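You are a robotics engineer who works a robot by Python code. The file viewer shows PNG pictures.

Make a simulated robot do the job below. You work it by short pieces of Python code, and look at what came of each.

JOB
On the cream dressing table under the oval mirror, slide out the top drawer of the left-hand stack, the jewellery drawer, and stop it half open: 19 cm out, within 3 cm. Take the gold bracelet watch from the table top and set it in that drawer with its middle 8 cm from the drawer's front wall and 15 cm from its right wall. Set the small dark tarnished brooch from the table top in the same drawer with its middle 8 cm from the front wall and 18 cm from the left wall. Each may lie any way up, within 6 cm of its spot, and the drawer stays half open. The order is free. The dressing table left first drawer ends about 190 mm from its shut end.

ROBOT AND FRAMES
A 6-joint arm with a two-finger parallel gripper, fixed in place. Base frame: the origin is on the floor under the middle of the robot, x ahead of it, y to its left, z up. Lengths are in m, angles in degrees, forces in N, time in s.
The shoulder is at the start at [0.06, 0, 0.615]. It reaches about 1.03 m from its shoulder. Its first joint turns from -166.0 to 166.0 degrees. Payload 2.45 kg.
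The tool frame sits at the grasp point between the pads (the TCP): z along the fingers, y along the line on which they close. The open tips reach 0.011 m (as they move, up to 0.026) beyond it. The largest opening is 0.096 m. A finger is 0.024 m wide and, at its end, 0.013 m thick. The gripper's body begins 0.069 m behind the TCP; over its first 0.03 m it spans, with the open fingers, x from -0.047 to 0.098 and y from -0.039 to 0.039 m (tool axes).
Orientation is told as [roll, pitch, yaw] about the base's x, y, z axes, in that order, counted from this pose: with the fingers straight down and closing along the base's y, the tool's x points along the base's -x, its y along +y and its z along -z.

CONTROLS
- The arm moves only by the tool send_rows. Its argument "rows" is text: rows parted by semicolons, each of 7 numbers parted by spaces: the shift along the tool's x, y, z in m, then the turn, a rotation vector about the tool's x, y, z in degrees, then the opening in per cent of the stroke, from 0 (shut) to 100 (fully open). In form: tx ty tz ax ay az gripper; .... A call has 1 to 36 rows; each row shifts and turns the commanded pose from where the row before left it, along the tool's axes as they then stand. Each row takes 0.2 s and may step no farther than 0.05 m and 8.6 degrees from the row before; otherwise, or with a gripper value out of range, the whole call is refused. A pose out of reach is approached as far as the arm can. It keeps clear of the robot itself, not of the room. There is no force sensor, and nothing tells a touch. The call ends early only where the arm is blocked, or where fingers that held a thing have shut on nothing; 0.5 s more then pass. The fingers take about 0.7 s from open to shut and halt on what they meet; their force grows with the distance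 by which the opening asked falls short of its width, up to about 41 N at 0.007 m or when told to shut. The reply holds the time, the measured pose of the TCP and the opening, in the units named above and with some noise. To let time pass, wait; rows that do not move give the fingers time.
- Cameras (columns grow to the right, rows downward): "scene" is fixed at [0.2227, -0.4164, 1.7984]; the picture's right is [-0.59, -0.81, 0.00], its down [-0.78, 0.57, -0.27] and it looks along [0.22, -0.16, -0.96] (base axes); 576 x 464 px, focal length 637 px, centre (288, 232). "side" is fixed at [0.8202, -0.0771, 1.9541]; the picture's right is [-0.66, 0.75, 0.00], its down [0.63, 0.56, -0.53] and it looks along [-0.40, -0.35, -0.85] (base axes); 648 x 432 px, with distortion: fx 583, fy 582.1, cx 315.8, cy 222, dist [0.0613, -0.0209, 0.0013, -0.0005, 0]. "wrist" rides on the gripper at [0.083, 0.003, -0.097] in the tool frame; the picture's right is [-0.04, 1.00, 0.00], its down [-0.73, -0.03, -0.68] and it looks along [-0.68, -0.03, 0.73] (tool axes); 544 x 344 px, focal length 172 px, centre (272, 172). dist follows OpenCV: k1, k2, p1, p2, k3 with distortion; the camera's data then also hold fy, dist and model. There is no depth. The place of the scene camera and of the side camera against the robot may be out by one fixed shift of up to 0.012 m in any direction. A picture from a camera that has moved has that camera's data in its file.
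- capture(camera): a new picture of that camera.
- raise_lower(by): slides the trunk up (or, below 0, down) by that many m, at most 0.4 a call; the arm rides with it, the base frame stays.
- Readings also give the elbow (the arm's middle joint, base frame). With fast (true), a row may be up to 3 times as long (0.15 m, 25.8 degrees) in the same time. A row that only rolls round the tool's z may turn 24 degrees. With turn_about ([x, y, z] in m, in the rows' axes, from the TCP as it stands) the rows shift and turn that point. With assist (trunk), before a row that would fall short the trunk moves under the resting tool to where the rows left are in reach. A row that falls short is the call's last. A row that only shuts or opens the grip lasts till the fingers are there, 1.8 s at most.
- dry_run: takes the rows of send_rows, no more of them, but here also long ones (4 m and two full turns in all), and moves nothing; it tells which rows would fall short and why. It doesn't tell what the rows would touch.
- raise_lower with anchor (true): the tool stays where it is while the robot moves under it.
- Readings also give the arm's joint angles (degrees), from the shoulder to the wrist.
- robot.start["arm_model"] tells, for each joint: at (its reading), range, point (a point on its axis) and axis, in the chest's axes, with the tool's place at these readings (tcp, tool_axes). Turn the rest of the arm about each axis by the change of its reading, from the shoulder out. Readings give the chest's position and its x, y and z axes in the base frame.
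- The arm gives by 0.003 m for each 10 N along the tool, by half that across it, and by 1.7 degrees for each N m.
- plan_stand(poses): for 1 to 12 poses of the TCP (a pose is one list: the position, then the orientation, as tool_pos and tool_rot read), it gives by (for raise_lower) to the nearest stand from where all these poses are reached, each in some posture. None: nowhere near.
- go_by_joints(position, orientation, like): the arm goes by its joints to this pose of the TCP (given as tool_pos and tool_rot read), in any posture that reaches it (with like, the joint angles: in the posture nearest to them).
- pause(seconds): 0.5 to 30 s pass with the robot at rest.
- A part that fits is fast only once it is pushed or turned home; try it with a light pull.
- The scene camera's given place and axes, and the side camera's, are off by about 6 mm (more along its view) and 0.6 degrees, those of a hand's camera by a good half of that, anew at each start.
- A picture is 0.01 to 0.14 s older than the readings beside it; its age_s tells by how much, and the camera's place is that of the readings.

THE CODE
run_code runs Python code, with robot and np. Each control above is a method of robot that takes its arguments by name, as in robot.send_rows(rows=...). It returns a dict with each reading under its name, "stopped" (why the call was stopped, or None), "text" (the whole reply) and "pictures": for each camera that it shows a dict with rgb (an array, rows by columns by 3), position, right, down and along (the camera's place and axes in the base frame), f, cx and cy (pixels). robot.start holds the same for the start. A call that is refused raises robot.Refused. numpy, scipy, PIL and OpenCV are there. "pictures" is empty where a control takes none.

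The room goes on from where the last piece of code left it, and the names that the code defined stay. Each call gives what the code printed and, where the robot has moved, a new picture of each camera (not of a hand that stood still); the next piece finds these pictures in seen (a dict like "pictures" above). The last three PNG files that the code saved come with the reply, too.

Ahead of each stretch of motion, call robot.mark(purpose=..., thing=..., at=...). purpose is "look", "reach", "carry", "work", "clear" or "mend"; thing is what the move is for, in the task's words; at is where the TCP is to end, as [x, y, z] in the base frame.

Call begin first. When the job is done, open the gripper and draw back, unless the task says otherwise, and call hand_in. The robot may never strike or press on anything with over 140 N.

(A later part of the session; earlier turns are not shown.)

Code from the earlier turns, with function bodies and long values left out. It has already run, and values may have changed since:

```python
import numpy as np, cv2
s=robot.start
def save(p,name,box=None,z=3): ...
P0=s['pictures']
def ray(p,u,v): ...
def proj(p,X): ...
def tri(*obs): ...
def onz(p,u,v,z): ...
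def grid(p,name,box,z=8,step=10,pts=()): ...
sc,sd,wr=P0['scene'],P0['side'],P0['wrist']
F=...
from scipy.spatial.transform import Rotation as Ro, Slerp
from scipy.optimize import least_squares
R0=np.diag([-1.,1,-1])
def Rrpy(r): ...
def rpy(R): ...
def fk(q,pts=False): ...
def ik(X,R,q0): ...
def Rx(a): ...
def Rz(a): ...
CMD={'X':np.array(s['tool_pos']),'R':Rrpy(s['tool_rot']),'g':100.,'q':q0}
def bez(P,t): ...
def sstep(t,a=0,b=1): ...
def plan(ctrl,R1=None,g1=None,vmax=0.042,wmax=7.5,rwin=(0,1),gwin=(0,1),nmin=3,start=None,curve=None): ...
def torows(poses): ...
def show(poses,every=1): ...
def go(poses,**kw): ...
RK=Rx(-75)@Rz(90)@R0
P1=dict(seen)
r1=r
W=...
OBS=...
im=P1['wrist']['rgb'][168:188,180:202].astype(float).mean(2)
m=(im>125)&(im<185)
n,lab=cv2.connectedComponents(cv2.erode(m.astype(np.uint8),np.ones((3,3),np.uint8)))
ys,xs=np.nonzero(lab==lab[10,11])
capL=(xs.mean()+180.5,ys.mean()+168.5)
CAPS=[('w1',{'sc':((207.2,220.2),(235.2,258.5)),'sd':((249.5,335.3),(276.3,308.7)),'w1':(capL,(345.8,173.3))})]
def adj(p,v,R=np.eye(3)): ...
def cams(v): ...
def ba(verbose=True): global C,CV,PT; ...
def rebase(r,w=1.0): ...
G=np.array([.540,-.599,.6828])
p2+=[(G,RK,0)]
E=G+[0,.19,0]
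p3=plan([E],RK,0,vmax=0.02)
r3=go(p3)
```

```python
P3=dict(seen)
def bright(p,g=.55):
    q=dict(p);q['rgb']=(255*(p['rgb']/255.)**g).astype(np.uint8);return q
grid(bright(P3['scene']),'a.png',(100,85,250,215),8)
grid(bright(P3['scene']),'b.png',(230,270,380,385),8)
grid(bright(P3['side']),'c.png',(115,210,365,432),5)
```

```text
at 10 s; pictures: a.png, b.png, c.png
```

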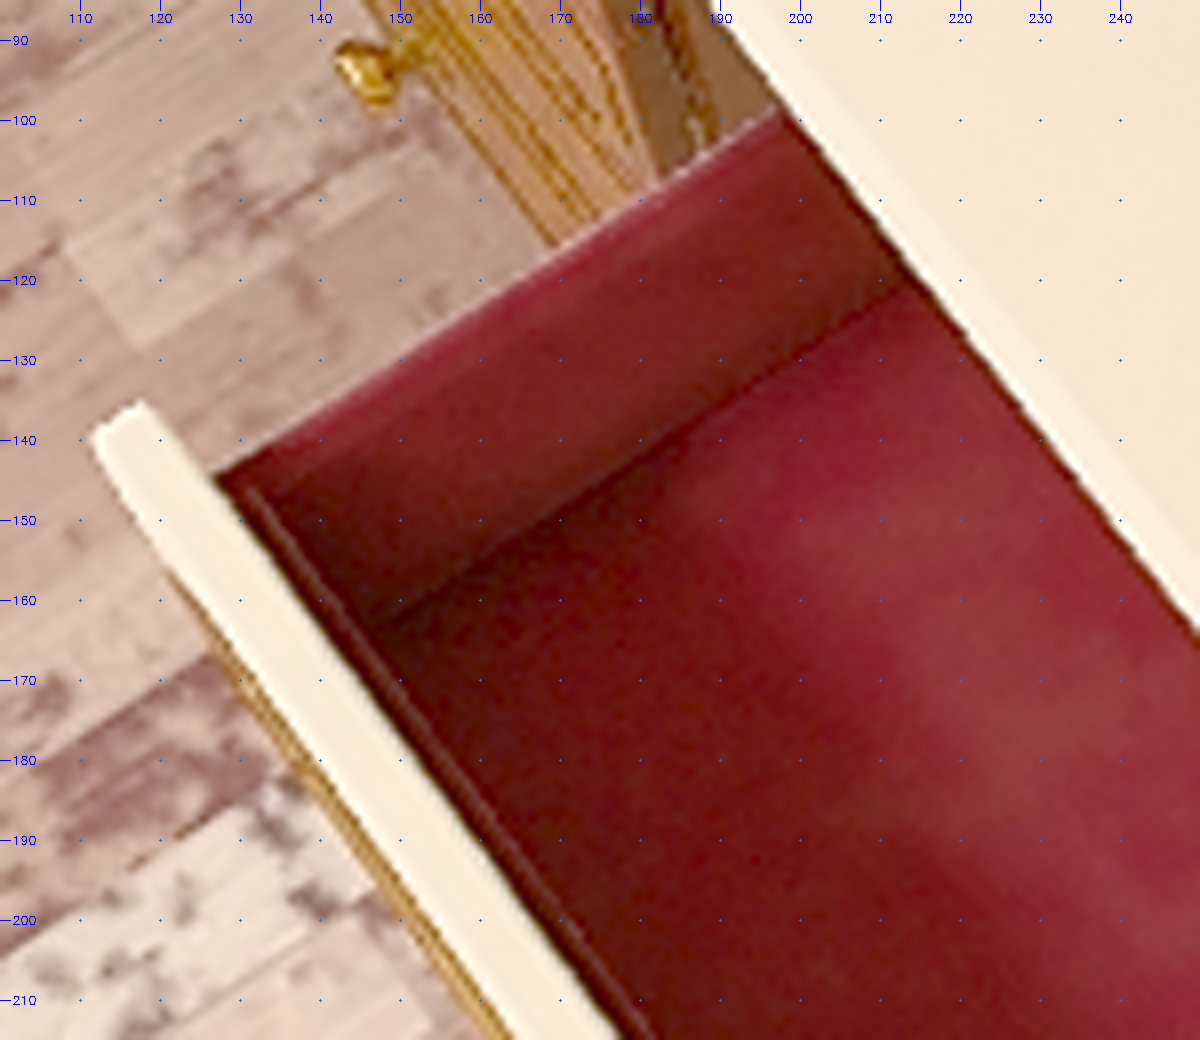

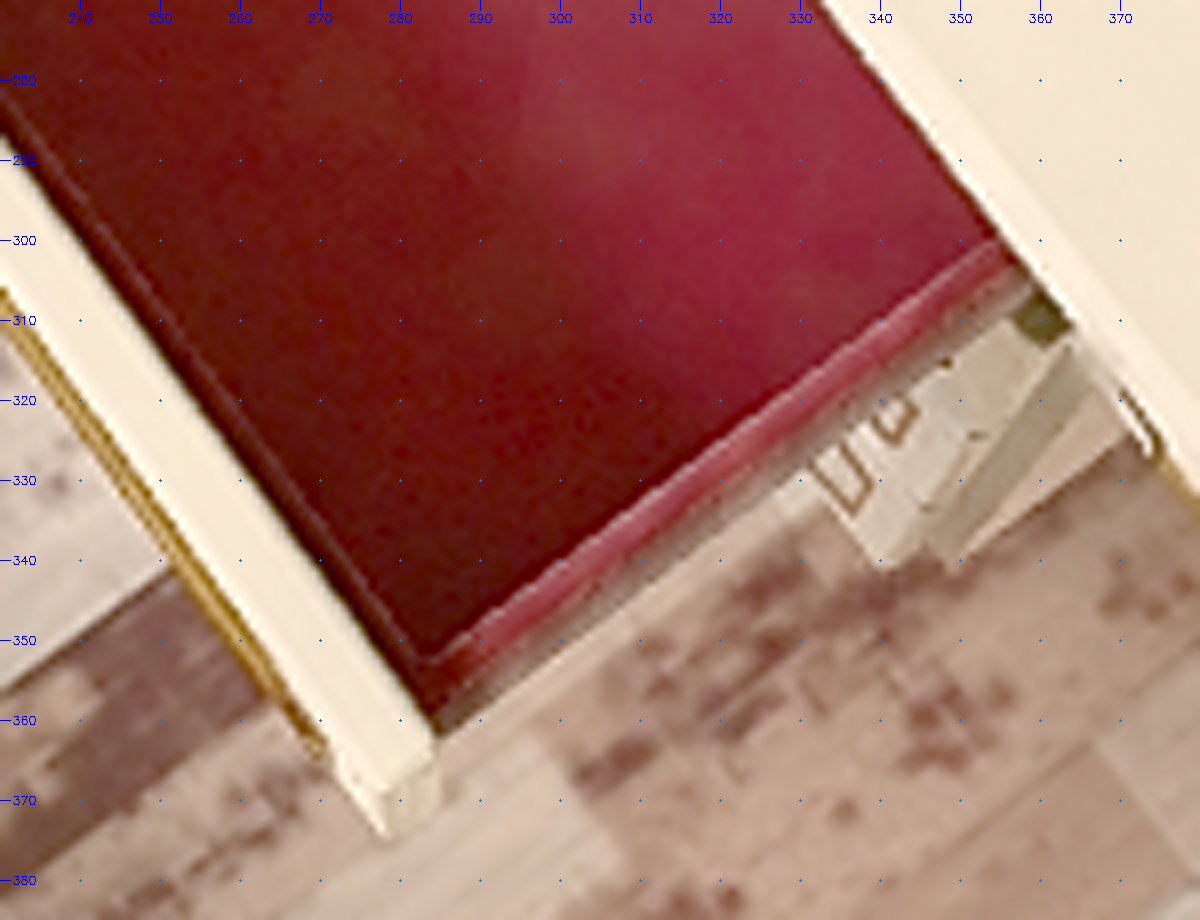

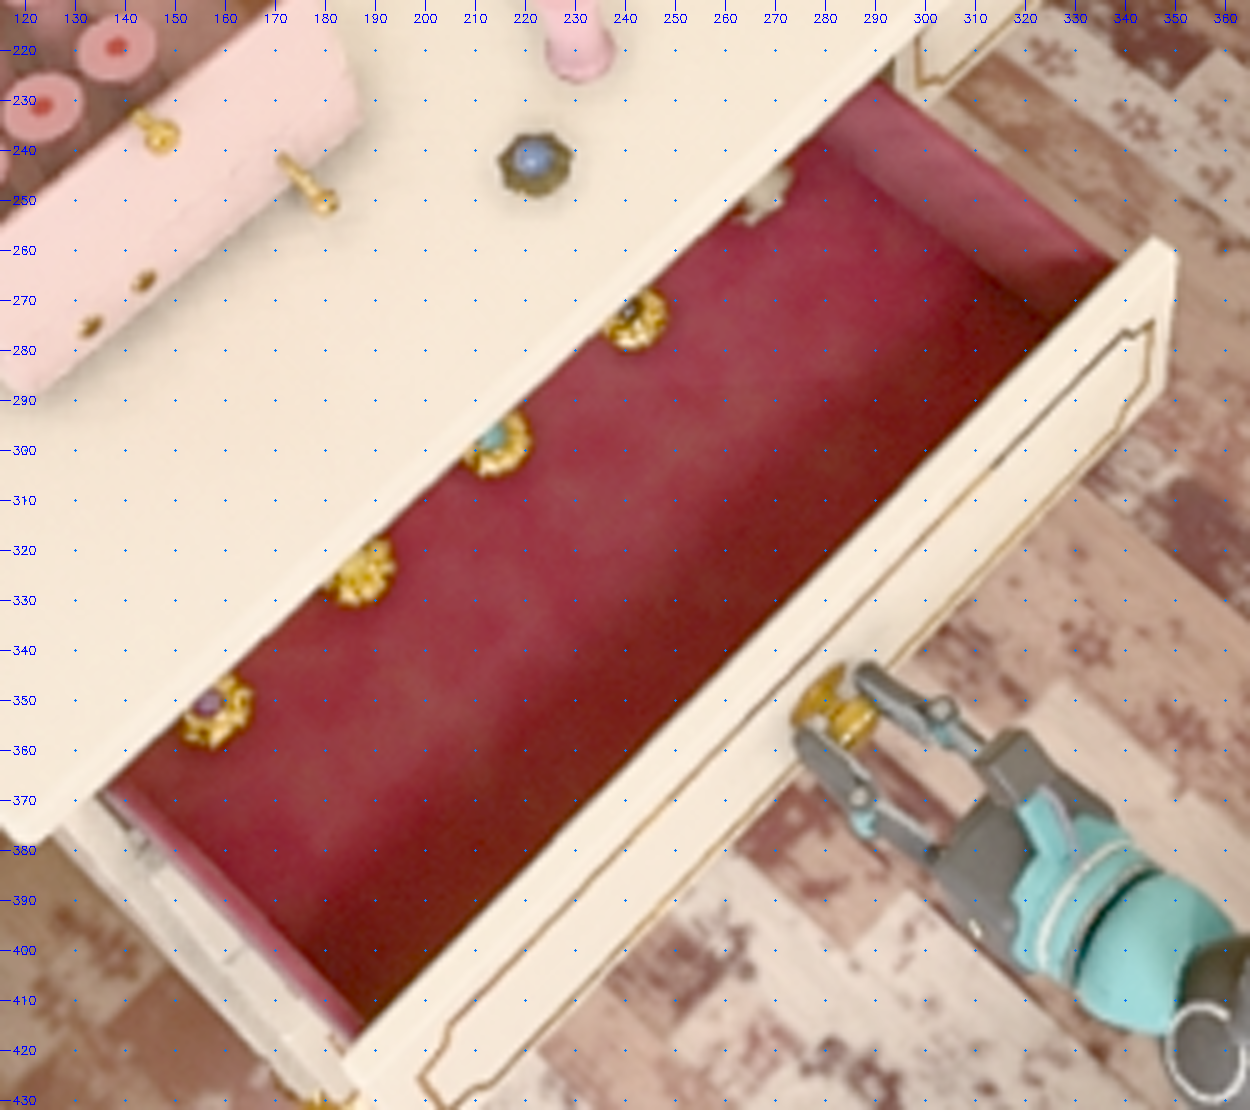

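```python
SC,SD=C['sc'],C['sd']
def onax(p,u,v,k,val):
    o,d=ray(p,u,v);return (o+d*(val-o[k])/d[k]).round(4)
print('front top right outer',tri((SC,277.5,369),(SD,350.7,261.3)),'inner',tri((SC,284.5,364),(SD,345.8,257.5)))
print('front top left',onz(SC,111.3,139.3,.754),onz(SC,117.8,135.2,.754))
for z in(.70,.71,.72,.73):
    print(z,'R inner top',onz(SC,283,352.7,z),onz(SC,354,300,z),'R outer',onz(SC,356.5,303.5,z),onz(SD,290,226.3,z),onz(SD,338.5,262.7,z),'| L inner',onz(SC,131,145.7,z),'L outer',onz(SC,127,144.5,z),onz(SD,185,418.5,z))
for x in(.76,.765,.77): print('L floor',onax(SC,213,120.5,0,x),onax(SC,150,162,0,x))
for x in(.32,.315,.31): print('R floor',onax(SD,290,247,0,x),onax(SD,319,270,0,x))
for z in (.63,.64): print('jewels',[onz(SD,*uv,z) for uv in((158,352),(187,324),(214,298),(241,273),(267,249))])
print('edge',onz(SC,197.5,99,.76),onz(SC,355,299,.76),onz(SD,134,368,.76),onz(SD,290,226,.76))
print('edge',onz(SC,197.5,99,.77),onz(SC,355,299,.77),onz(SD,134,368,.77),onz(SD,290,226,.77))
print('brooch rim',[onz(SC,*uv,.784) for uv in((319.5,193),(324,184.8),(333.6,184.3),(340.3,190.3),(339.7,199.3),(331.5,204.3),(322.7,201.8))])
print('watch band',[onz(SC,*uv,.808) for uv in((403,226.5),(410.5,220),(425.3,250.2),(433,243))])
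print('winder', [onz(SC,*uv,.82) for uv in((444,227),(502,182),(551,236),(491,284))])
grid(P3['scene'],'a.png',(395,205,465,265),14,5)
grid(P3['side'],'b.png',(225,160,270,202),20,5)
grid(bright(P3['scene']),'c.png',(312,176,348,212),20,5)
```

```text
front top right outer (array([ 0.2896, -0.4442,  0.748 ]), [0.0003, 0.0003]) inner (array([ 0.2895, -0.4585,  0.7485]), [0.0003, 0.0003])
front top left [ 0.789  -0.4437  0.754 ] [ 0.7888 -0.4573  0.754 ]
0.7 R inner top [ 0.3092 -0.4694  0.7   ] [ 0.3084 -0.6225  0.7   ] R outer [ 0.301  -0.6222  0.7   ] [ 0.2938 -0.6371  0.7   ] [ 0.2909 -0.4782  0.7   ] | L inner [ 0.7853 -0.4678  0.7   ] L outer [ 0.7918 -0.4631  0.7   ] [ 0.781  -0.4776  0.7   ]
0.71 R inner top [ 0.3084 -0.4689  0.71  ] [ 0.3076 -0.6207  0.71  ] R outer [ 0.3003 -0.6204  0.71  ] [ 0.2981 -0.6326  0.71  ] [ 0.2952 -0.4749  0.71  ] | L inner [ 0.7802 -0.4674  0.71  ] L outer [ 0.7866 -0.4627  0.71  ] [ 0.7814 -0.4744  0.71  ]
0.72 R inner top [ 0.3076 -0.4684  0.72  ] [ 0.3069 -0.6188  0.72  ] R outer [ 0.2996 -0.6185  0.72  ] [ 0.3023 -0.6281  0.72  ] [ 0.2994 -0.4717  0.72  ] | L inner [ 0.7751 -0.4669  0.72  ] L outer [ 0.7815 -0.4623  0.72  ] [ 0.7818 -0.4712  0.72  ]
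0.73 R inner top [ 0.3068 -0.4679  0.73  ] [ 0.3061 -0.6169  0.73  ] R outer [ 0.2988 -0.6166  0.73  ] [ 0.3066 -0.6236  0.73  ] [ 0.3037 -0.4685  0.73  ] | L inner [ 0.77   -0.4664  0.73  ] L outer [ 0.7763 -0.4618  0.73  ] [ 0.7821 -0.468   0.73  ]
L floor [ 0.76   -0.6296  0.6498] [ 0.76   -0.4813  0.6503]
L floor [ 0.765  -0.6316  0.6391] [ 0.765  -0.4819  0.6396]
L floor [ 0.77   -0.6336  0.6284] [ 0.77   -0.4825  0.6289]
R floor [ 0.32   -0.6147  0.6548] [ 0.32   -0.5153  0.6554]
R floor [ 0.315 -0.62   0.642] [ 0.315  -0.5196  0.6426]
R floor [ 0.31   -0.6253  0.6291] [ 0.31   -0.524   0.6298]
jewels [array([ 0.7208, -0.6612,  0.63  ]), array([ 0.6302, -0.6634,  0.63  ]), array([ 0.5409, -0.6654,  0.63  ]), array([ 0.4484, -0.6655,  0.63  ]), array([ 0.3546, -0.6654,  0.63  ])]
jewels [array([ 0.7216, -0.6567,  0.64  ]), array([ 0.6317, -0.6589,  0.64  ]), array([ 0.5431, -0.6609,  0.64  ]), array([ 0.4513, -0.661 ,  0.64  ]), array([ 0.3582, -0.6609,  0.64  ])]
edge [ 0.7601 -0.6108  0.76  ] [ 0.304  -0.6136  0.76  ] [ 0.7858 -0.614   0.76  ] [ 0.3187 -0.6108  0.76  ]
edge [ 0.755  -0.6089  0.77  ] [ 0.3033 -0.6117  0.77  ] [ 0.7861 -0.6095  0.77  ] [ 0.323  -0.6063  0.77  ]
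brooch rim [array([ 0.4799, -0.6727,  0.784 ]), array([ 0.4871, -0.6878,  0.784 ]), array([ 0.4781, -0.7014,  0.784 ]), array([ 0.4628, -0.7039,  0.784 ]), array([ 0.4507, -0.6932,  0.784 ]), array([ 0.4519, -0.6767,  0.784 ]), array([ 0.4642, -0.6675,  0.784 ])]
watch band [array([ 0.3473, -0.7406,  0.808 ]), array([ 0.3486, -0.7574,  0.808 ]), array([ 0.2952, -0.7441,  0.808 ]), array([ 0.297 , -0.7618,  0.808 ])]
winder [array([ 0.306 , -0.7889,  0.82  ]), array([ 0.3081, -0.9151,  0.82  ]), array([ 0.1928, -0.9165,  0.82  ]), array([ 0.1913, -0.7876,  0.82  ])]
at 10 s; pictures: a.png, b.png, c.png
```

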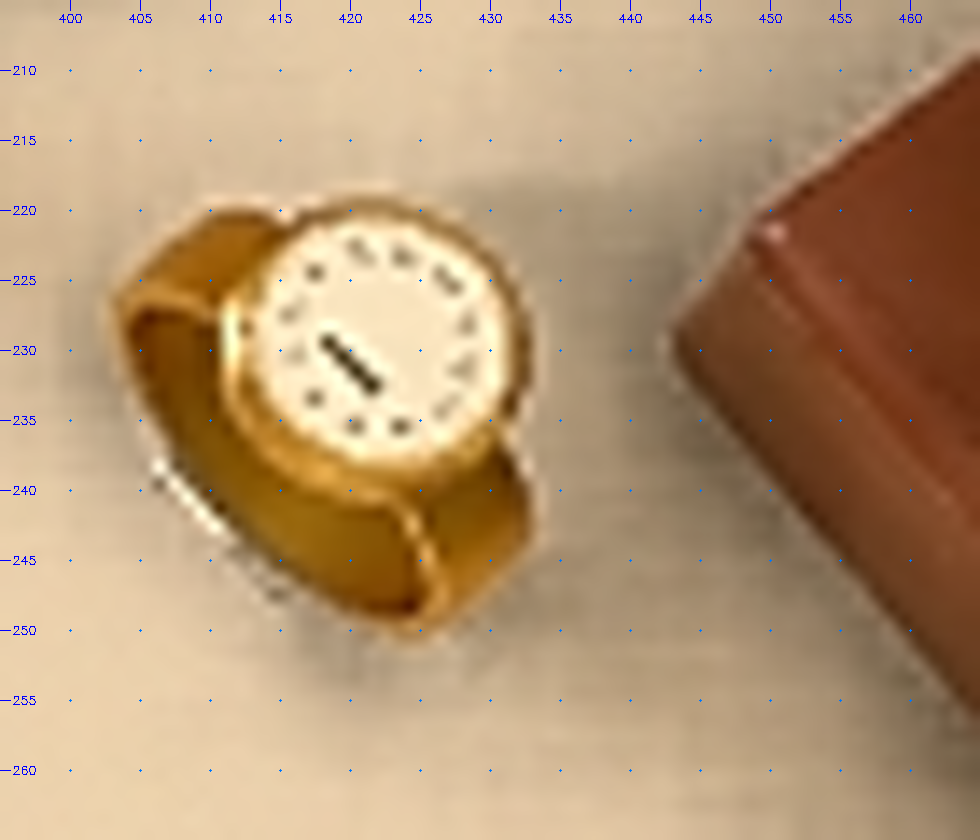

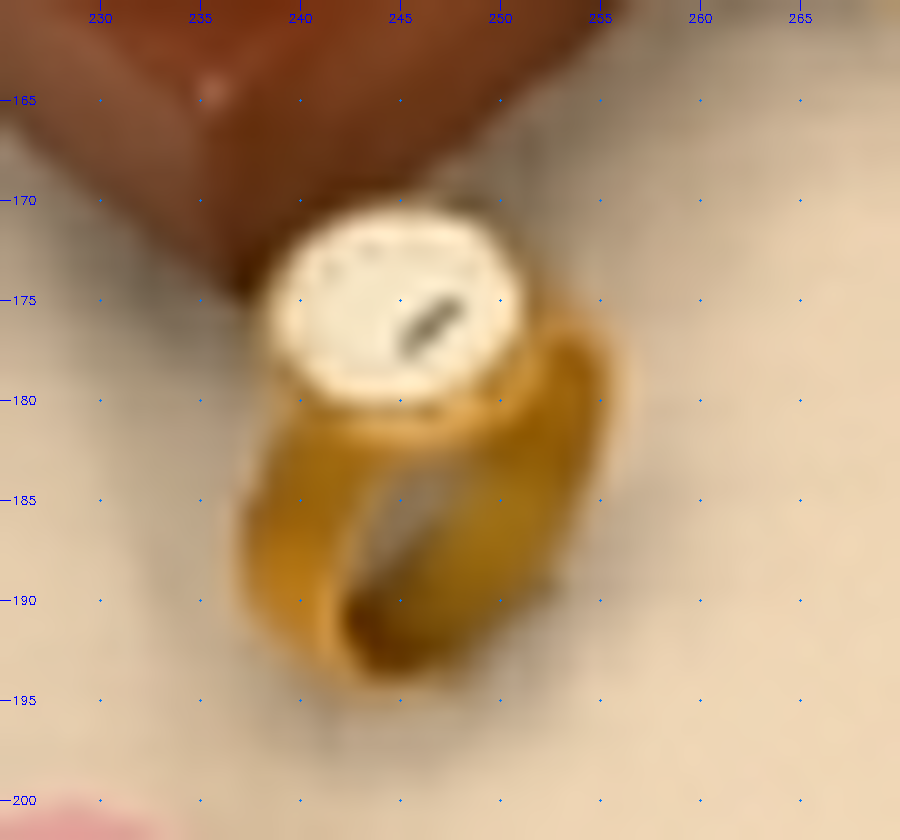

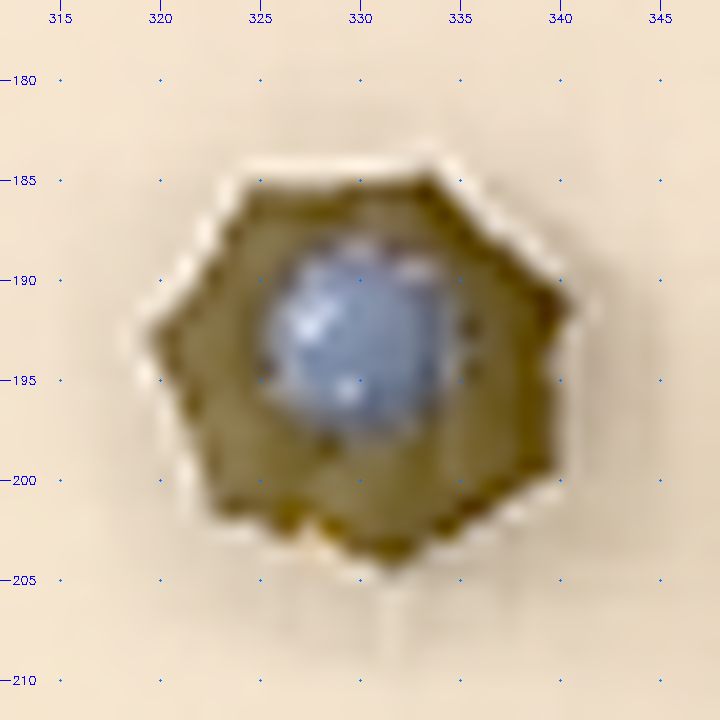

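```python
print('winder top corner',tri((SC,450,221.5),(SD,235.6,164.5)),'bottom',tri((SC,443,229.3),(SD,237.3,175.3)),'cup',tri((SC,506,221),(SD,235,129)))
print('box',tri((SC,362,123),(SD,180,204)),tri((SC,283.5,32),(SD,103,266)),tri((SC,314,81.5),(SD,147,237)))
BOX={'table':([-1,-1.2,.75],[.82,-.611,.778]),'front':([.289,-.468,.605],[.79,-.442,.751]),'rwall':([.299,-.8,.61],[.308,-.46,.718]),'lwall':([.773,-.8,.61],[.782,-.46,.718]),
'knob':([.526,-.442,.666],[.554,-.412,.694]),'roller':([.392,-.734,.778],[.428,-.699,.843]),'winder':([.185,-.92,.778],[.309,-.80,.823]),'cup':([.2,-.9,.778],[.302,-.8,.875]),
'pinkbox':([.497,-.95,.778],[.70,-.757,.91]),'lever':([.54,-.76,.795],[.557,-.724,.81]),'boxknob':([.588,-.76,.88],[.612,-.73,.905]),'watch':([.295,-.768,.778],[.349,-.732,.842])}
def gpts(g):
    w=g/100*.0963/2;tip=.026-.015*(w/.048)**2.5;P=[]
    for sx in(-.012,.012):
        for sg in(-1,1):
            for z in np.linspace(tip,tip-.038,4): P+=[[sx,sg*w,z],[sx,sg*(w+.013),z]]
            P+=[[sx,sg*(w+.023),tip-.048]]
    for x in np.linspace(-.047,.098,8):
        for y in(-.039,0,.039):
            for z in(-.069,-.085,-.1,-.115):P.append([x,y,z])
    for a in np.linspace(0,6.28,12):
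        for z in(-.11,-.13,-.15,-.18,-.22):P.append([.047*np.cos(a),.047*np.sin(a),z])
    return np.array(P)
def clear(poses,skip=()):
    out={}
    for i,(X,R,g) in enumerate(poses):
        P=X+gpts(g)@R.T
        for k,(a,b) in BOX.items():
            if k in skip: continue
            d=np.linalg.norm(np.maximum(0,np.maximum(a-P,P-b)),axis=1).min()
            if k not in out or d<out[k][0]: out[k]=(round(float(d),3),i)
    print(out)
CMD['X']=CMD['X']+[.0008,-.0004,.0016]
E=CMD['X'].copy()
RW=Rz(3)@R0
Wp=np.array([.322,-.750,.915])
st=dict(CMD);st['g']=60
B=E+[0,.03,.02]
T=np.linspace(0,1,400)
p4=[(E,RK,60)]+plan([[.54,-.33,.715],[.50,-.40,.98],[.322,-.73,1.03],Wp],RW,60,start=st,rwin=(0.02,.97))
show(p4);clear(p4[1:])
```

```text
winder top corner (array([ 0.3067, -0.8002,  0.8256]), [0.0002, 0.0002]) bottom (array([ 0.3073, -0.7998,  0.7822]), [0.0004, 0.0004]) cup (array([ 0.2524, -0.8515,  0.8698]), [0.0006, 0.0006])
box (array([ 0.4992, -0.7607,  0.9076]), [0.0019, 0.0019]) (array([ 0.7002, -0.7604,  0.9063]), [0.0008, 0.0008]) (array([ 0.5993, -0.7453,  0.91  ]), [0.0002, 0.0002])
0 [ 0.541 -0.409  0.684] [ 0.   -0.97 -0.26] 60 [ 22.  25.   0. 108. -94.  64. -49.] 
1 [ 0.541 -0.402  0.688] [ 0.   -0.97 -0.26] 60 [ 21.  24.   0. 109. -93.  64. -49.] 
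2 [ 0.538 -0.388  0.707] [-0.   -0.96 -0.26] 60 [ 20.  22.   0. 109. -91.  65. -51.] 
3 [ 0.53  -0.383  0.746] [-0.03 -0.96 -0.29] 60 [ 20.  18.   0. 107. -86.  66. -57.] 
4 [ 0.519 -0.392  0.781] [-0.07 -0.94 -0.34] 60 [ 21.  16.   0. 103. -80.  66. -62.] 
5 [ 0.509 -0.405  0.81 ] [-0.12 -0.91 -0.39] 60 [ 23.  15.   0.  98. -73.  68. -67.] 
6 [ 0.498 -0.42   0.834] [-0.16 -0.87 -0.46] 60 [ 25.  15.   0.  92. -67.  69. -71.] 
7 [ 0.488 -0.436  0.855] [-0.2  -0.83 -0.52] 60 [ 28.  15.   0.  86. -60.  72. -75.] 
8 [ 0.478 -0.452  0.873] [-0.23 -0.78 -0.59] 60 [ 31.  17.   0.  79. -54.  75. -78.] 
9 [ 0.467 -0.469  0.889] [-0.25 -0.72 -0.65] 60 [ 34.  19.   0.  71. -48.  79. -80.] 
10 [ 0.457 -0.487  0.903] [-0.26 -0.65 -0.71] 60 [ 37.  22.   0.  63. -43.  83. -83.] 
11 [ 0.447 -0.505  0.916] [-0.27 -0.58 -0.77] 60 [ 40.  25.   0.  54. -38.  89. -84.] 
12 [ 0.436 -0.524  0.928] [-0.26 -0.51 -0.82] 60 [ 43.  30.   0.  42. -33.  96. -86.] 
13 [ 0.425 -0.544  0.938] [-0.25 -0.43 -0.87] 60 [ 47.  40.   0.  20. -30. 107. -90.] 
14 [ 0.414 -0.565  0.948] [-0.22 -0.36 -0.91] 60 [ 50.  44.   0.  11. -26. 109. -89.] NO IK
15 [ 0.402 -0.588  0.956] [-0.19 -0.28 -0.94] 60 [ 53.  43.   0.  11. -22. 106. -85.] NO IK
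16 [ 0.389 -0.612  0.962] [-0.15 -0.2  -0.97] 60 [ 57.  43.   0.  11. -17. 103. -82.] NO IK
17 [ 0.374 -0.639  0.966] [-0.11 -0.13 -0.98] 60 [ 60.  43.   0.  11. -11.  99. -79.] NO IK
18 [ 0.359 -0.67   0.967] [-0.06 -0.07 -1.  ] 60 [ 64.  43.   0.  11.  -6.  95. -76.] NO IK
19 [ 0.342 -0.704  0.961] [-0.02 -0.03 -1.  ] 60 [ 68.  45.   0.  11.  -2.  91. -74.] NO IK
20 [ 0.327 -0.736  0.943] [-0. -0. -1.] 60 [ 70.  47.   0.  11.  -0.  87. -73.] NO IK
21 [ 0.322 -0.748  0.923] [-0. -0. -1.] 60 [ 71.  48.   0.  11.  -0.  87. -74.] NO IK
22 [ 0.322 -0.75   0.915] [-0. -0. -1.] 60 [ 71.  49.   0.  11.  -0.  87. -74.] NO IK
{'table': (0.115, 21), 'front': (0.016, 0), 'rwall': (0.175, 21), 'lwall': (0.193, 0), 'knob': (0.014, 0), 'roller': (0.078, 21), 'winder': (0.071, 21), 'cup': (0.022, 21), 'pinkbox': (0.135, 16), 'lever': (0.199, 14), 'boxknob': (0.196, 14), 'watch': (0.052, 21)}
at 10 s; pictures: none, as the robot has not moved
```

```python
def Rt(tilt,az,flip=False): return Rz(az+90)@Rx(-tilt)@Rz(-90 if flip else 90)@R0
BOX['front']=([.289,-.459,.605],[.79,-.442,.751]);BOX['fwall']=([.3,-.468,.605],[.78,-.459,.718]);BOX['winder']=([.185,-.92,.778],[.309,-.798,.827])
def test(obj,tilt,az,d,g,q,flip=False,skip=('watch',)):
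    R=Rt(tilt,az,flip);X=np.array(obj)-d*R[:,2];q,c=ik(X,R,q)
    P=X+gpts(g)@R.T
    cl={k:round(float(np.linalg.norm(np.maximum(0,np.maximum(a-P,P-b)),axis=1).min()),3) for k,(a,b) in BOX.items() if k not in skip}
    print(tilt,az,X.round(3),q.round(0),'ok' if c<1e-6 else 'NO',{k:v for k,v in cl.items() if v<.04});return q
qq=np.array([65,30,0,50,-20,60,-130.])
print('watch pick')
for t in(30,35,40,45): test([.322,-.75,.807],t,-86,.009,72,qq)
print('brooch pick')
for t in(27,30,35,40):
    for az in(-60,-75,-92): test([.468,-.686,.787],t,az,.02,52,qq)
print('watch place')
for t in(35,40,45):
    for az in(-45,-35,-25,-15): test([.458,-.548,.654],t,az,.009,72,[60,20,0,80,30,50,-170])
print('brooch place')
for t in(30,35,40):
    for az in(-45,-35,-25,-15): test([.593,-.548,.634],t,az,.02,52,[50,20,0,80,30,50,-170])
```

```text
watch pick
30 -86 [ 0.322 -0.746  0.815] [  68.   44.    0.   35.   -9.   73. -162.] ok {'table': 0.014, 'roller': 0.014, 'winder': 0.029, 'cup': 0.031}
35 -86 [ 0.322 -0.745  0.814] [  68.   38.    0.   46.  -12.   63. -160.] ok {'table': 0.014, 'roller': 0.013, 'winder': 0.029, 'cup': 0.031}
40 -86 [ 0.322 -0.744  0.814] [  67.   35.    0.   54.  -15.   54. -157.] ok {'table': 0.013, 'roller': 0.014, 'winder': 0.029, 'cup': 0.031}
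45 -86 [ 0.322 -0.744  0.813] [  67.   32.    0.   61.  -19.   46. -153.] ok {'table': 0.013, 'roller': 0.014, 'winder': 0.029, 'cup': 0.031}
brooch pick
27 -60 [ 0.463 -0.678  0.805] [  59.   45.    0.   33.   -0.   75. -179.] ok {'table': 0.001, 'roller': 0.0, 'pinkbox': 0.031}
27 -75 [ 0.466 -0.677  0.805] [  57.   46.    0.   30.   -8.   78. -162.] ok {'table': 0.001, 'roller': 0.004, 'pinkbox': 0.031}
27 -92 [ 0.468 -0.677  0.805] [  54.   56.    0.   11.  -16.   90. -146.] NO {'table': 0.001, 'roller': 0.003, 'pinkbox': 0.023}
30 -60 [ 0.463 -0.677  0.804] [  59.   41.    0.   41.   -0.   68. -179.] ok {'table': 0.0, 'roller': 0.0, 'pinkbox': 0.037}
30 -75 [ 0.465 -0.676  0.804] [  57.   42.    0.   39.  -10.   71. -161.] ok {'table': 0.0, 'roller': 0.005, 'pinkbox': 0.037}
30 -92 [ 0.468 -0.676  0.804] [  54.   48.    0.   27.  -18.   80. -143.] ok {'table': 0.0, 'roller': 0.003, 'pinkbox': 0.029}
35 -60 [ 0.462 -0.676  0.803] [  59.   36.    0.   51.   -1.   58. -179.] ok {'table': 0.0, 'roller': 0.003}
35 -75 [ 0.465 -0.675  0.803] [  56.   37.    0.   49.  -12.   61. -158.] ok {'table': 0.0, 'roller': 0.004}
35 -92 [ 0.468 -0.675  0.803] [  53.   42.    0.   40.  -23.   70. -138.] ok {'table': 0.0, 'roller': 0.003}
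40 -60 [ 0.462 -0.675  0.802] [  59.   32.    0.   59.   -1.   48. -179.] ok {'table': 0.0, 'roller': 0.004}
40 -75 [ 0.465 -0.674  0.802] [  56.   34.    0.   57.  -16.   52. -155.] ok {'table': 0.0, 'roller': 0.004}
40 -92 [ 0.468 -0.673  0.802] [  52.   38.    0.   49.  -28.   63. -134.] ok {'table': 0.0, 'roller': 0.004}
watch place
35 -45 [ 0.454 -0.544  0.661] [  56.   21.    0.   97.   14.   28. -201.] ok {'table': 0.01, 'front': 0.0, 'fwall': 0.0}
35 -35 [ 0.454 -0.545  0.661] [  58.   22.    0.   95.   25.   32. -221.] ok {'table': 0.011, 'front': 0.0, 'rwall': 0.039, 'fwall': 0.0}
35 -25 [ 0.453 -0.546  0.661] [  61.   24.    0.   93.   33.   38. -237.] ok {'table': 0.013, 'front': 0.007, 'rwall': 0.036, 'fwall': 0.002}
35 -15 [ 0.453 -0.547  0.661] [  62.   26.    0.   90.   36.   45. -249.] ok {'table': 0.016, 'front': 0.023, 'rwall': 0.036, 'fwall': 0.016}
40 -45 [ 0.454 -0.544  0.661] [  57.   20.    0.  101.   21.   21. -208.] ok {'table': 0.018, 'front': 0.0, 'fwall': 0.0}
40 -35 [ 0.453 -0.545  0.661] [  59.   21.    0.   99.   35.   27. -231.] ok {'table': 0.017, 'front': 0.0, 'rwall': 0.033, 'fwall': 0.0}
40 -25 [ 0.453 -0.546  0.661] [  62.   23.    0.   97.   43.   34. -247.] ok {'table': 0.017, 'front': 0.005, 'rwall': 0.029, 'fwall': 0.0}
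40 -15 [ 0.452 -0.547  0.661] [  63.   25.    0.   93.   45.   43. -257.] ok {'table': 0.019, 'front': 0.02, 'rwall': 0.028, 'fwall': 0.012}
45 -45 [ 0.454 -0.544  0.66 ] [  57.   19.    0.  104.   35.   15. -222.] ok {'table': 0.025, 'front': 0.0, 'rwall': 0.037, 'fwall': 0.0}
45 -35 [ 0.453 -0.544  0.66 ] [  60.   20.    0.  103.   50.   23. -246.] ok {'table': 0.023, 'front': 0.0, 'rwall': 0.029, 'fwall': 0.0}
45 -25 [ 0.452 -0.545  0.66 ] [  62.   22.    0.  100.   55.   32. -259.] ok {'table': 0.022, 'front': 0.0, 'rwall': 0.021, 'fwall': 0.0}
45 -15 [ 0.452 -0.546  0.66 ] [  65.   24.    0.   96.   55.   41. -267.] ok {'table': 0.022, 'front': 0.017, 'rwall': 0.018, 'fwall': 0.011}
brooch place
30 -45 [ 0.586 -0.541  0.651] [  46.   34.    0.   75.    1.   40. -181.] ok {'table': 0.007, 'front': 0.0, 'knob': 0.015, 'fwall': 0.0}
30 -35 [ 0.585 -0.542  0.651] [  48.   35.    0.   75.   10.   42. -198.] ok {'table': 0.008, 'front': 0.0, 'knob': 0.022, 'fwall': 0.0}
30 -25 [ 0.584 -0.544  0.651] [  50.   36.    0.   73.   17.   45. -214.] ok {'table': 0.011, 'front': 0.008, 'knob': 0.032, 'fwall': 0.002}
30 -15 [ 0.583 -0.545  0.651] [  51.   37.    0.   70.   23.   50. -227.] ok {'table': 0.015, 'front': 0.023, 'fwall': 0.016}
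35 -45 [ 0.585 -0.54   0.65 ] [  46.   32.    0.   81.    1.   32. -182.] ok {'table': 0.015, 'front': 0.0, 'knob': 0.009, 'fwall': 0.0}
35 -35 [ 0.584 -0.541  0.65 ] [  48.   33.    0.   80.   14.   34. -202.] ok {'table': 0.014, 'front': 0.0, 'knob': 0.017, 'fwall': 0.0}
35 -25 [ 0.583 -0.543  0.65 ] [  50.   34.    0.   78.   23.   38. -220.] ok {'table': 0.015, 'front': 0.005, 'knob': 0.03, 'fwall': 0.0}
35 -15 [ 0.582 -0.545  0.65 ] [  52.   36.    0.   75.   30.   44. -234.] ok {'table': 0.018, 'front': 0.02, 'fwall': 0.012}
40 -45 [ 0.584 -0.539  0.649] [  46.   31.    0.   86.    2.   24. -182.] ok {'table': 0.023, 'front': 0.0, 'knob': 0.002, 'fwall': 0.0}
40 -35 [ 0.582 -0.541  0.649] [  49.   31.    0.   85.   20.   26. -208.] ok {'table': 0.021, 'front': 0.0, 'knob': 0.01, 'fwall': 0.0}
40 -25 [ 0.581 -0.543  0.649] [  51.   32.    0.   83.   32.   32. -228.] ok {'table': 0.02, 'front': 0.001, 'knob': 0.029, 'fwall': 0.0}
40 -15 [ 0.581 -0.545  0.649] [  53.   34.    0.   79.   38.   40. -242.] ok {'table': 0.021, 'front': 0.017, 'fwall': 0.011}
at 10 s; pictures: none, as the robot has not moved
```

```python
X3=np.array(r3['tool_pos']);R3=Rrpy(r3['tool_rot'])
pts=[X3+R3@np.array(v) for v in([.083,.003,-.097],[.098,.015,-.069],[.098,-.015,-.069],[.098,.015,-.115],[.098,-.015,-.115])]
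def cal(p,c): q=dict(c);q['rgb']=p['rgb'];return q
grid(bright(cal(P3['scene'],SC)),'a.png',(50,240,200,360),8,pts=pts)
grid(bright(cal(P3['side'],SD)),'b.png',(265,330,385,432),10,pts=pts)
print('watch pick')
for t in(28,30,32,35): test([.322,-.75,.807],t,-86,.009,72,[65,30,0,50,-20,60,20.],True)
print('watch lift')
for t in(28,30,32,35): test([.322,-.72,.847],t,-86,.009,72,[65,30,0,50,-20,60,20.],True)
print('watch place')
for t in(30,33):
    for az in(-20,-10,0): test([.458,-.548,.654],t,az,.009,66,[60,20,0,80,30,50,-70],True)
print('brooch place')
for t in(30,33):
    for az in(-20,-10,0): test([.593,-.548,.634],t,az,.02,52,[50,20,0,80,30,50,-70],True)
```

```text
watch pick
28 -86 [ 0.322 -0.746  0.815] [68. 47.  0. 28. -8. 78. 17.] ok {'table': 0.014, 'roller': 0.014, 'winder': 0.029, 'cup': 0.031}
30 -86 [ 0.322 -0.746  0.815] [68. 43.  0. 35. -9. 73. 18.] ok {'table': 0.014, 'roller': 0.014, 'winder': 0.029, 'cup': 0.031}
32 -86 [ 0.322 -0.745  0.815] [ 68.  41.   0.  40. -10.  69.  19.] ok {'table': 0.014, 'roller': 0.014, 'winder': 0.029, 'cup': 0.031}
35 -86 [ 0.322 -0.745  0.814] [ 68.  38.   0.  46. -12.  63.  20.] ok {'table': 0.014, 'roller': 0.013, 'winder': 0.029, 'cup': 0.031}
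watch lift
28 -86 [ 0.322 -0.716  0.855] [67. 42.  0. 31. -9. 81. 18.] ok {'roller': 0.021}
30 -86 [ 0.322 -0.716  0.855] [ 67.  39.   0.  36. -10.  76.  19.] ok {'roller': 0.021}
32 -86 [ 0.322 -0.715  0.855] [ 67.  37.   0.  41. -10.  72.  20.] ok {'roller': 0.021}
35 -86 [ 0.322 -0.715  0.854] [ 67.  34.   0.  47. -12.  66.  21.] ok {'roller': 0.021}
watch place
30 -20 [ 0.454 -0.546  0.662] [ 60.  26.   0.  88.  27.  46. -56.] ok {'table': 0.026, 'front': 0.002, 'rwall': 0.0, 'fwall': 0.0}
30 -10 [ 0.454 -0.547  0.662] [ 62.  28.   0.  85.  30.  52. -67.] ok {'table': 0.025, 'front': 0.025, 'rwall': 0.0, 'fwall': 0.016}
30 0 [ 0.454 -0.548  0.662] [ 63.  30.   0.  81.  31.  58. -77.] ok {'table': 0.016, 'front': 0.034, 'rwall': 0.003, 'fwall': 0.025}
33 -20 [ 0.453 -0.546  0.662] [ 61.  25.   0.  90.  31.  43. -60.] ok {'table': 0.028, 'front': 0.001, 'rwall': 0.0, 'fwall': 0.0}
33 -10 [ 0.453 -0.547  0.662] [ 62.  27.   0.  87.  34.  50. -71.] ok {'table': 0.026, 'front': 0.025, 'rwall': 0.0, 'fwall': 0.016}
33 0 [ 0.453 -0.548  0.662] [ 64.  30.   0.  83.  35.  57. -81.] ok {'table': 0.016, 'front': 0.034, 'rwall': 0.0, 'fwall': 0.025}
brooch place
30 -20 [ 0.584 -0.545  0.651] [ 50.  36.   0.  72.  20.  47. -41.] ok {'table': 0.03, 'front': 0.0, 'knob': 0.038, 'fwall': 0.0}
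30 -10 [ 0.583 -0.546  0.651] [ 52.  38.   0.  68.  25.  53. -53.] ok {'table': 0.027, 'front': 0.024, 'fwall': 0.015}
30 0 [ 0.583 -0.548  0.651] [ 53.  41.   0.  64.  28.  59. -64.] ok {'table': 0.016, 'fwall': 0.032}
33 -20 [ 0.583 -0.544  0.651] [ 51.  35.   0.  75.  24.  43. -45.] ok {'table': 0.033, 'front': 0.0, 'knob': 0.038, 'fwall': 0.0}
33 -10 [ 0.582 -0.546  0.651] [ 52.  37.   0.  71.  29.  50. -57.] ok {'table': 0.028, 'front': 0.024, 'fwall': 0.015}
33 0 [ 0.582 -0.548  0.651] [ 54.  40.   0.  66.  32.  57. -67.] ok {'table': 0.016, 'fwall': 0.032}
at 10 s; pictures: a.png, b.png
```

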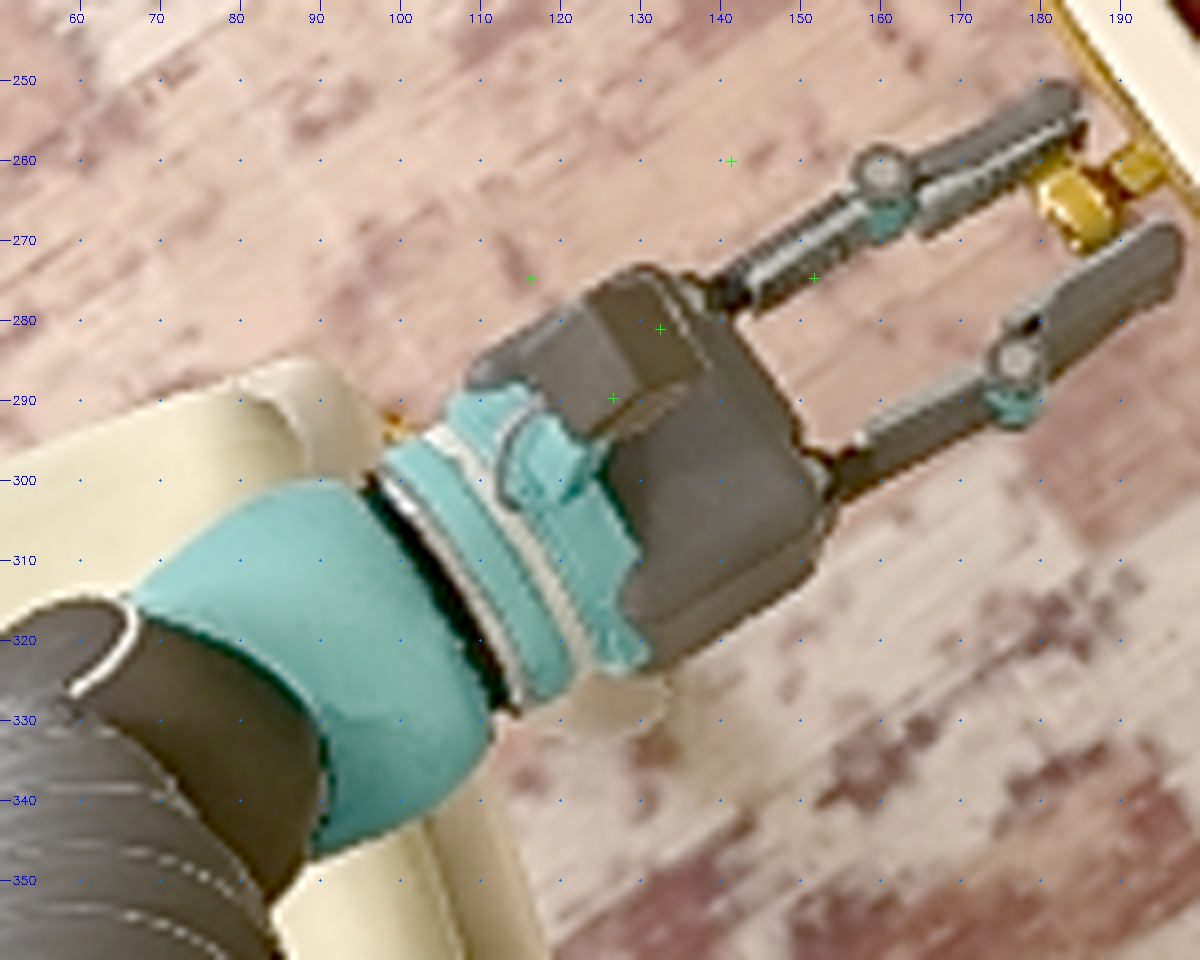

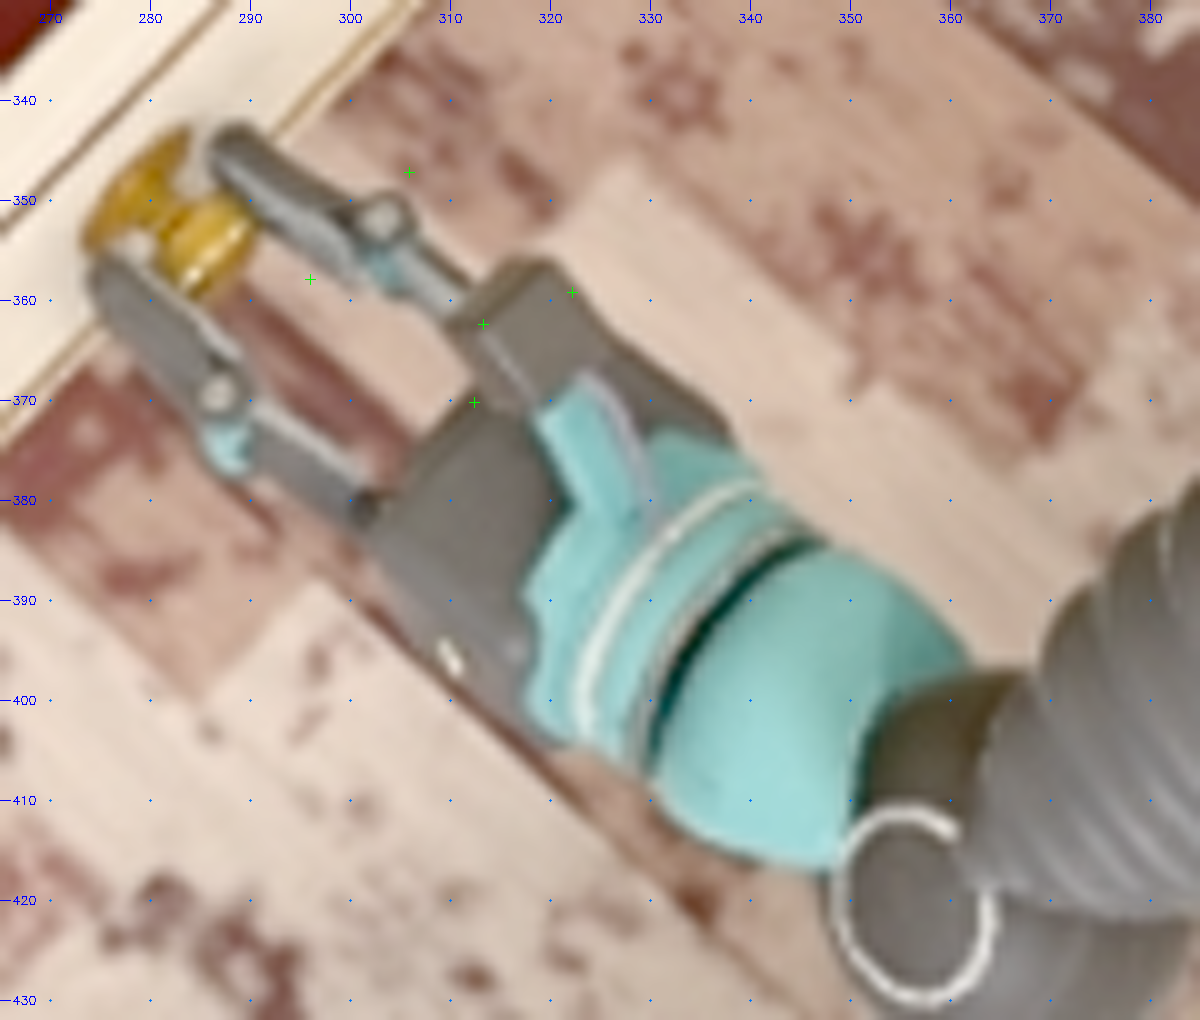

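```python
for a,b in(((123,277.5),(309.5,361.5)),((130.5,289.3),(319,355.8)),((124.5,295),(326,364))):
    X,e=tri((SC,*a),(SD,*b));print((R3.T@(X-X3)).round(3),e)
def gpts(g):
    w=g/100*.0963/2;tip=.026-.015*(w/.048)**2.5;P=[]
    for sx in(-.012,.012):
        for sg in(-1,1):
            for z in np.linspace(tip,tip-.038,4): P+=[[sx,sg*w,z],[sx,sg*(w+.013),z]]
            P+=[[sx,sg*(w+.021),tip-.048]]
    for x in np.linspace(-.047,.047,5):
        for y in(-.039,0,.039):
            for z in(-.069,-.085,-.1,-.115):P.append([x,y,z])
    for y in(-.018,.018):
        for x,z in((.06,-.075),(.08,-.075),(.098,-.085),(.105,-.1),(.105,-.118),(.09,-.135),(.07,-.145)):P.append([x,y,z])
    for a in np.linspace(0,6.28,12):
        for z in(-.11,-.13,-.15,-.18,-.22):P.append([.047*np.cos(a),.047*np.sin(a),z])
    return np.array(P)
def curve(ctrl):
    T=np.linspace(0,1,500);Cv=np.array([bez(ctrl,t) for t in T])
    L=np.r_[0,np.cumsum(np.linalg.norm(np.diff(Cv,axis=0),axis=1))];L/=L[-1]
    return lambda u: np.array([np.interp(u,L,Cv[:,k]) for k in range(3)])
def plan2(fn,vmax=.04,wmax=8.0,ramp=2.5):
    T=np.linspace(0,1,500);S=[fn(t) for t in T]
    dl=np.array([np.linalg.norm(b[0]-a[0]) for a,b in zip(S,S[1:])]);da=np.array([np.degrees(Ro.from_matrix(a[1].T@b[1]).magnitude()) for a,b in zip(S,S[1:])])
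    cost=np.r_[0,np.cumsum(((dl/vmax)**4+(da/wmax)**4)**.25)];N=cost[-1]
    n=max(3,int(np.ceil(N+ramp)));tt=np.arange(n)+.5;w=np.minimum(1,np.minimum(tt,n-tt)/ramp)
    return [fn(np.interp(c,cost,T)) for c in np.cumsum(w)/w.sum()*N]
def trap(u,a=0,b=1,e=.2):
    t=np.clip((u-a)/(b-a),0,1);v=1/(1-e)
    return v*t*t/(2*e) if t<e else (1-v*(1-t)**2/(2*e) if t>1-e else v*(t-e/2))
RW=Rt(31,-86,True)
WC=np.array([.322,-.750,.807]);GW=WC-.009*RW[:,2]
Wp=GW-0.075*RW[:,2]
cv=curve([E,[.54,-.33,.72],[.46,-.42,.88],[.315,-.60,.92],Wp])
def fn(u):
    a=trap(u,.03,1);return cv(u),Rt(75-44*a,-90+4*a)@Rz(180*trap(u,.08,1)),62+12*sstep(u)
p4=[(E,RK,62)]+plan2(fn)
print(np.abs(p4[-1][1]-RW).max())
show(p4);clear(p4[1:])
print(robot.dry_run(rows=torows(p4+[(GW+(Wp-GW)/2,RW,74),(GW,RW,74)]))['text'])
```

```text
[ 0.108 -0.005 -0.107] [0.0045, 0.0045]
[ 0.101  0.017 -0.108] [0.0025, 0.0025]
[ 0.083  0.016 -0.12 ] [0.0003, 0.0003]
3.191891195797325e-16
0 [ 0.541 -0.409  0.684] [ 0.   -0.97 -0.26] 62 [ 22.  25.   0. 108. -94.  64. -49.] 
1 [ 0.54  -0.402  0.688] [ 0.   -0.97 -0.26] 62 [ 21.  24.   0. 109. -93.  64. -49.] 
2 [ 0.536 -0.387  0.705] [ 0.   -0.97 -0.26] 62 [ 20.  22.   0. 110. -91.  65. -51.] 
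3 [ 0.52  -0.385  0.74 ] [ 0.   -0.96 -0.29] 63 [ 21.  17.   0. 110. -88.  64. -54.] 
4 [ 0.505 -0.393  0.764] [ 0.01 -0.95 -0.33] 63 [ 22.  13.   0. 110. -85.  61. -53.] 
5 [ 0.494 -0.402  0.779] [ 0.01 -0.93 -0.36] 64 [ 24.  11.   0. 109. -82.  59. -51.] 
6 [ 0.485 -0.41   0.791] [ 0.01 -0.92 -0.39] 64 [ 26.  10.   0. 108. -79.  57. -48.] 
7 [ 0.476 -0.419  0.801] [ 0.01 -0.91 -0.42] 65 [ 28.   8.   0. 106. -76.  55. -44.] 
8 [ 0.467 -0.428  0.811] [ 0.02 -0.89 -0.45] 65 [ 30.   7.   0. 105. -73.  54. -41.] 
9 [ 0.458 -0.438  0.82 ] [ 0.02 -0.88 -0.48] 66 [ 32.   7.   0. 104. -69.  52. -38.] 
10 [ 0.45  -0.448  0.829] [ 0.02 -0.86 -0.5 ] 66 [ 34.   6.   0. 102. -66.  51. -35.] 
11 [ 0.441 -0.459  0.837] [ 0.02 -0.85 -0.53] 67 [ 36.   6.   0. 100. -62.  50. -33.] 
12 [ 0.432 -0.47   0.845] [ 0.02 -0.83 -0.56] 67 [ 38.   6.   0.  99. -57.  49. -30.] 
13 [ 0.423 -0.481  0.852] [ 0.03 -0.81 -0.58] 68 [ 40.   6.   0.  96. -53.  49. -28.] 
14 [ 0.415 -0.493  0.858] [ 0.03 -0.79 -0.61] 68 [ 42.   6.   0.  94. -49.  49. -26.] 
15 [ 0.406 -0.505  0.864] [ 0.03 -0.77 -0.63] 69 [ 45.   7.   0.  92. -45.  49. -23.] 
16 [ 0.397 -0.518  0.87 ] [ 0.03 -0.75 -0.66] 70 [ 47.   8.   0.  89. -40.  50. -21.] 
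17 [ 0.389 -0.531  0.875] [ 0.03 -0.73 -0.68] 70 [ 49.   9.   0.  87. -36.  51. -18.] 
18 [ 0.381 -0.544  0.879] [ 0.03 -0.71 -0.7 ] 71 [ 51.  10.   0.  84. -32.  52. -15.] 
19 [ 0.373 -0.557  0.883] [ 0.03 -0.69 -0.72] 71 [ 53.  11.   0.  80. -29.  54. -12.] 
20 [ 0.365 -0.571  0.886] [ 0.04 -0.67 -0.74] 72 [ 55.  13.   0.  77. -25.  56.  -8.] 
21 [ 0.357 -0.585  0.889] [ 0.04 -0.64 -0.77] 72 [ 57.  15.   0.  73. -22.  58.  -4.] 
22 [ 0.35  -0.599  0.891] [ 0.04 -0.62 -0.79] 72 [ 59.  17.   0.  69. -20.  60.   0.] 
23 [ 0.343 -0.614  0.892] [ 0.04 -0.59 -0.8 ] 73 [ 60.  19.   0.  65. -17.  63.   5.] 
24 [ 0.336 -0.629  0.892] [ 0.04 -0.57 -0.82] 73 [ 62.  22.   0.  60. -15.  66.  10.] 
25 [ 0.329 -0.649  0.892] [ 0.04 -0.54 -0.84] 74 [ 64.  26.   0.  54. -13.  69.  14.] 
26 [ 0.322 -0.677  0.888] [ 0.04 -0.52 -0.85] 74 [ 66.  31.   0.  45. -11.  74.  18.] 
27 [ 0.319 -0.699  0.882] [ 0.04 -0.51 -0.86] 74 [ 67.  36.   0.  38. -10.  77.  19.] 
28 [ 0.319 -0.707  0.879] [ 0.04 -0.51 -0.86] 74 [ 67.  38.   0.  35. -10.  78.  18.] 
{'table': (0.079, 27), 'front': (0.016, 0), 'rwall': (0.128, 11), 'lwall': (0.193, 0), 'knob': (0.014, 1), 'roller': (0.028, 27), 'winder': (0.08, 27), 'cup': (0.07, 27), 'pinkbox': (0.132, 27), 'lever': (0.18, 27), 'boxknob': (0.215, 27), 'watch': (0.029, 27), 'fwall': (0.033, 0)}
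every row is in reach
at 10 s; pictures: scene, wrist, side
```

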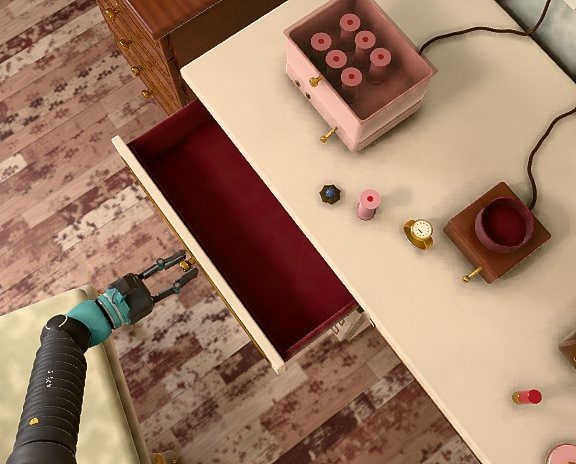

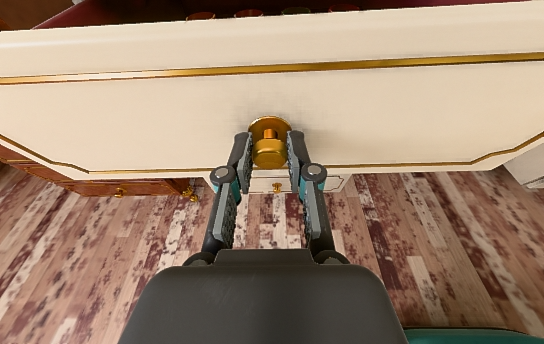

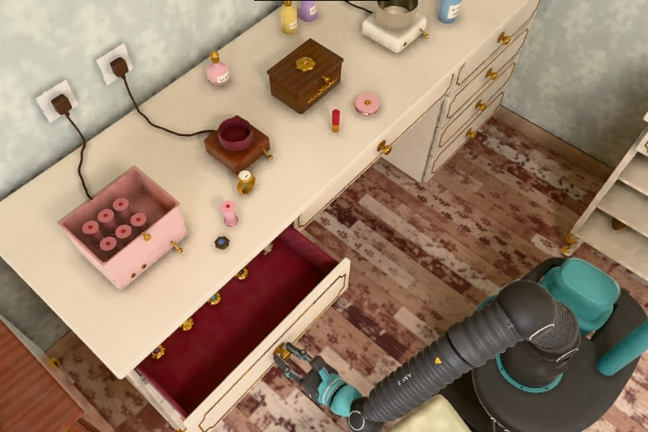

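```python
robot.mark(purpose="clear",thing="knob of the top drawer",at=E.round(3).tolist())
go(p4[:1])
robot.mark(purpose="reach",thing="gold bracelet watch",at=GW.round(3).tolist())
r4=go(p4[1:])
```

```text
clock: 10.8
tool_pos: [0.5399, -0.4094, 0.6854]
tool_rot: [-0.6, 75.0, 89.7]
grip_width: 0.0603
joint angles: [22.2, 24.6, 0.0, 108.7, -94.2, 63.4, -48.6]
elbow: [0.2537, -0.0785, 0.9773]
joints allow a turn about the tool's z of: [220.0, -120.0]
trunk travel left (down, up): [-0.15, 0.0]
chest position: [0.0006, -0.0007, 0.6143]
chest axes: [[1.0, -0.0002, -0.0001], [0.0002, 1.0, 0.0], [0.0001, 0.0, 1.0]]
stopped None err [-0.0009  0.      0.001 ] [-0.   -0.16  0.28]
clock: 16.9
tool_pos: [0.3191, -0.7088, 0.878]
tool_rot: [-0.2, -31.1, -85.4]
grip_width: 0.072
joint angles: [67.1, 38.5, 0.0, 34.3, -9.7, 77.8, 18.0]
elbow: [0.1729, -0.2686, 0.9157]
joints allow a turn about the tool's z of: [150.0, -190.0]
trunk travel left (down, up): [-0.15, 0.0]
chest position: [0.0006, -0.0009, 0.6142]
chest axes: [[1.0, 0.0, 0.0], [0.0, 1.0, 0.0002], [0.0, -0.0002, 1.0]]
stopped None err [ 0.0001 -0.002  -0.001 ] [-0.11  0.16  0.5 ]
at 17 s; pictures: scene, wrist, side
```

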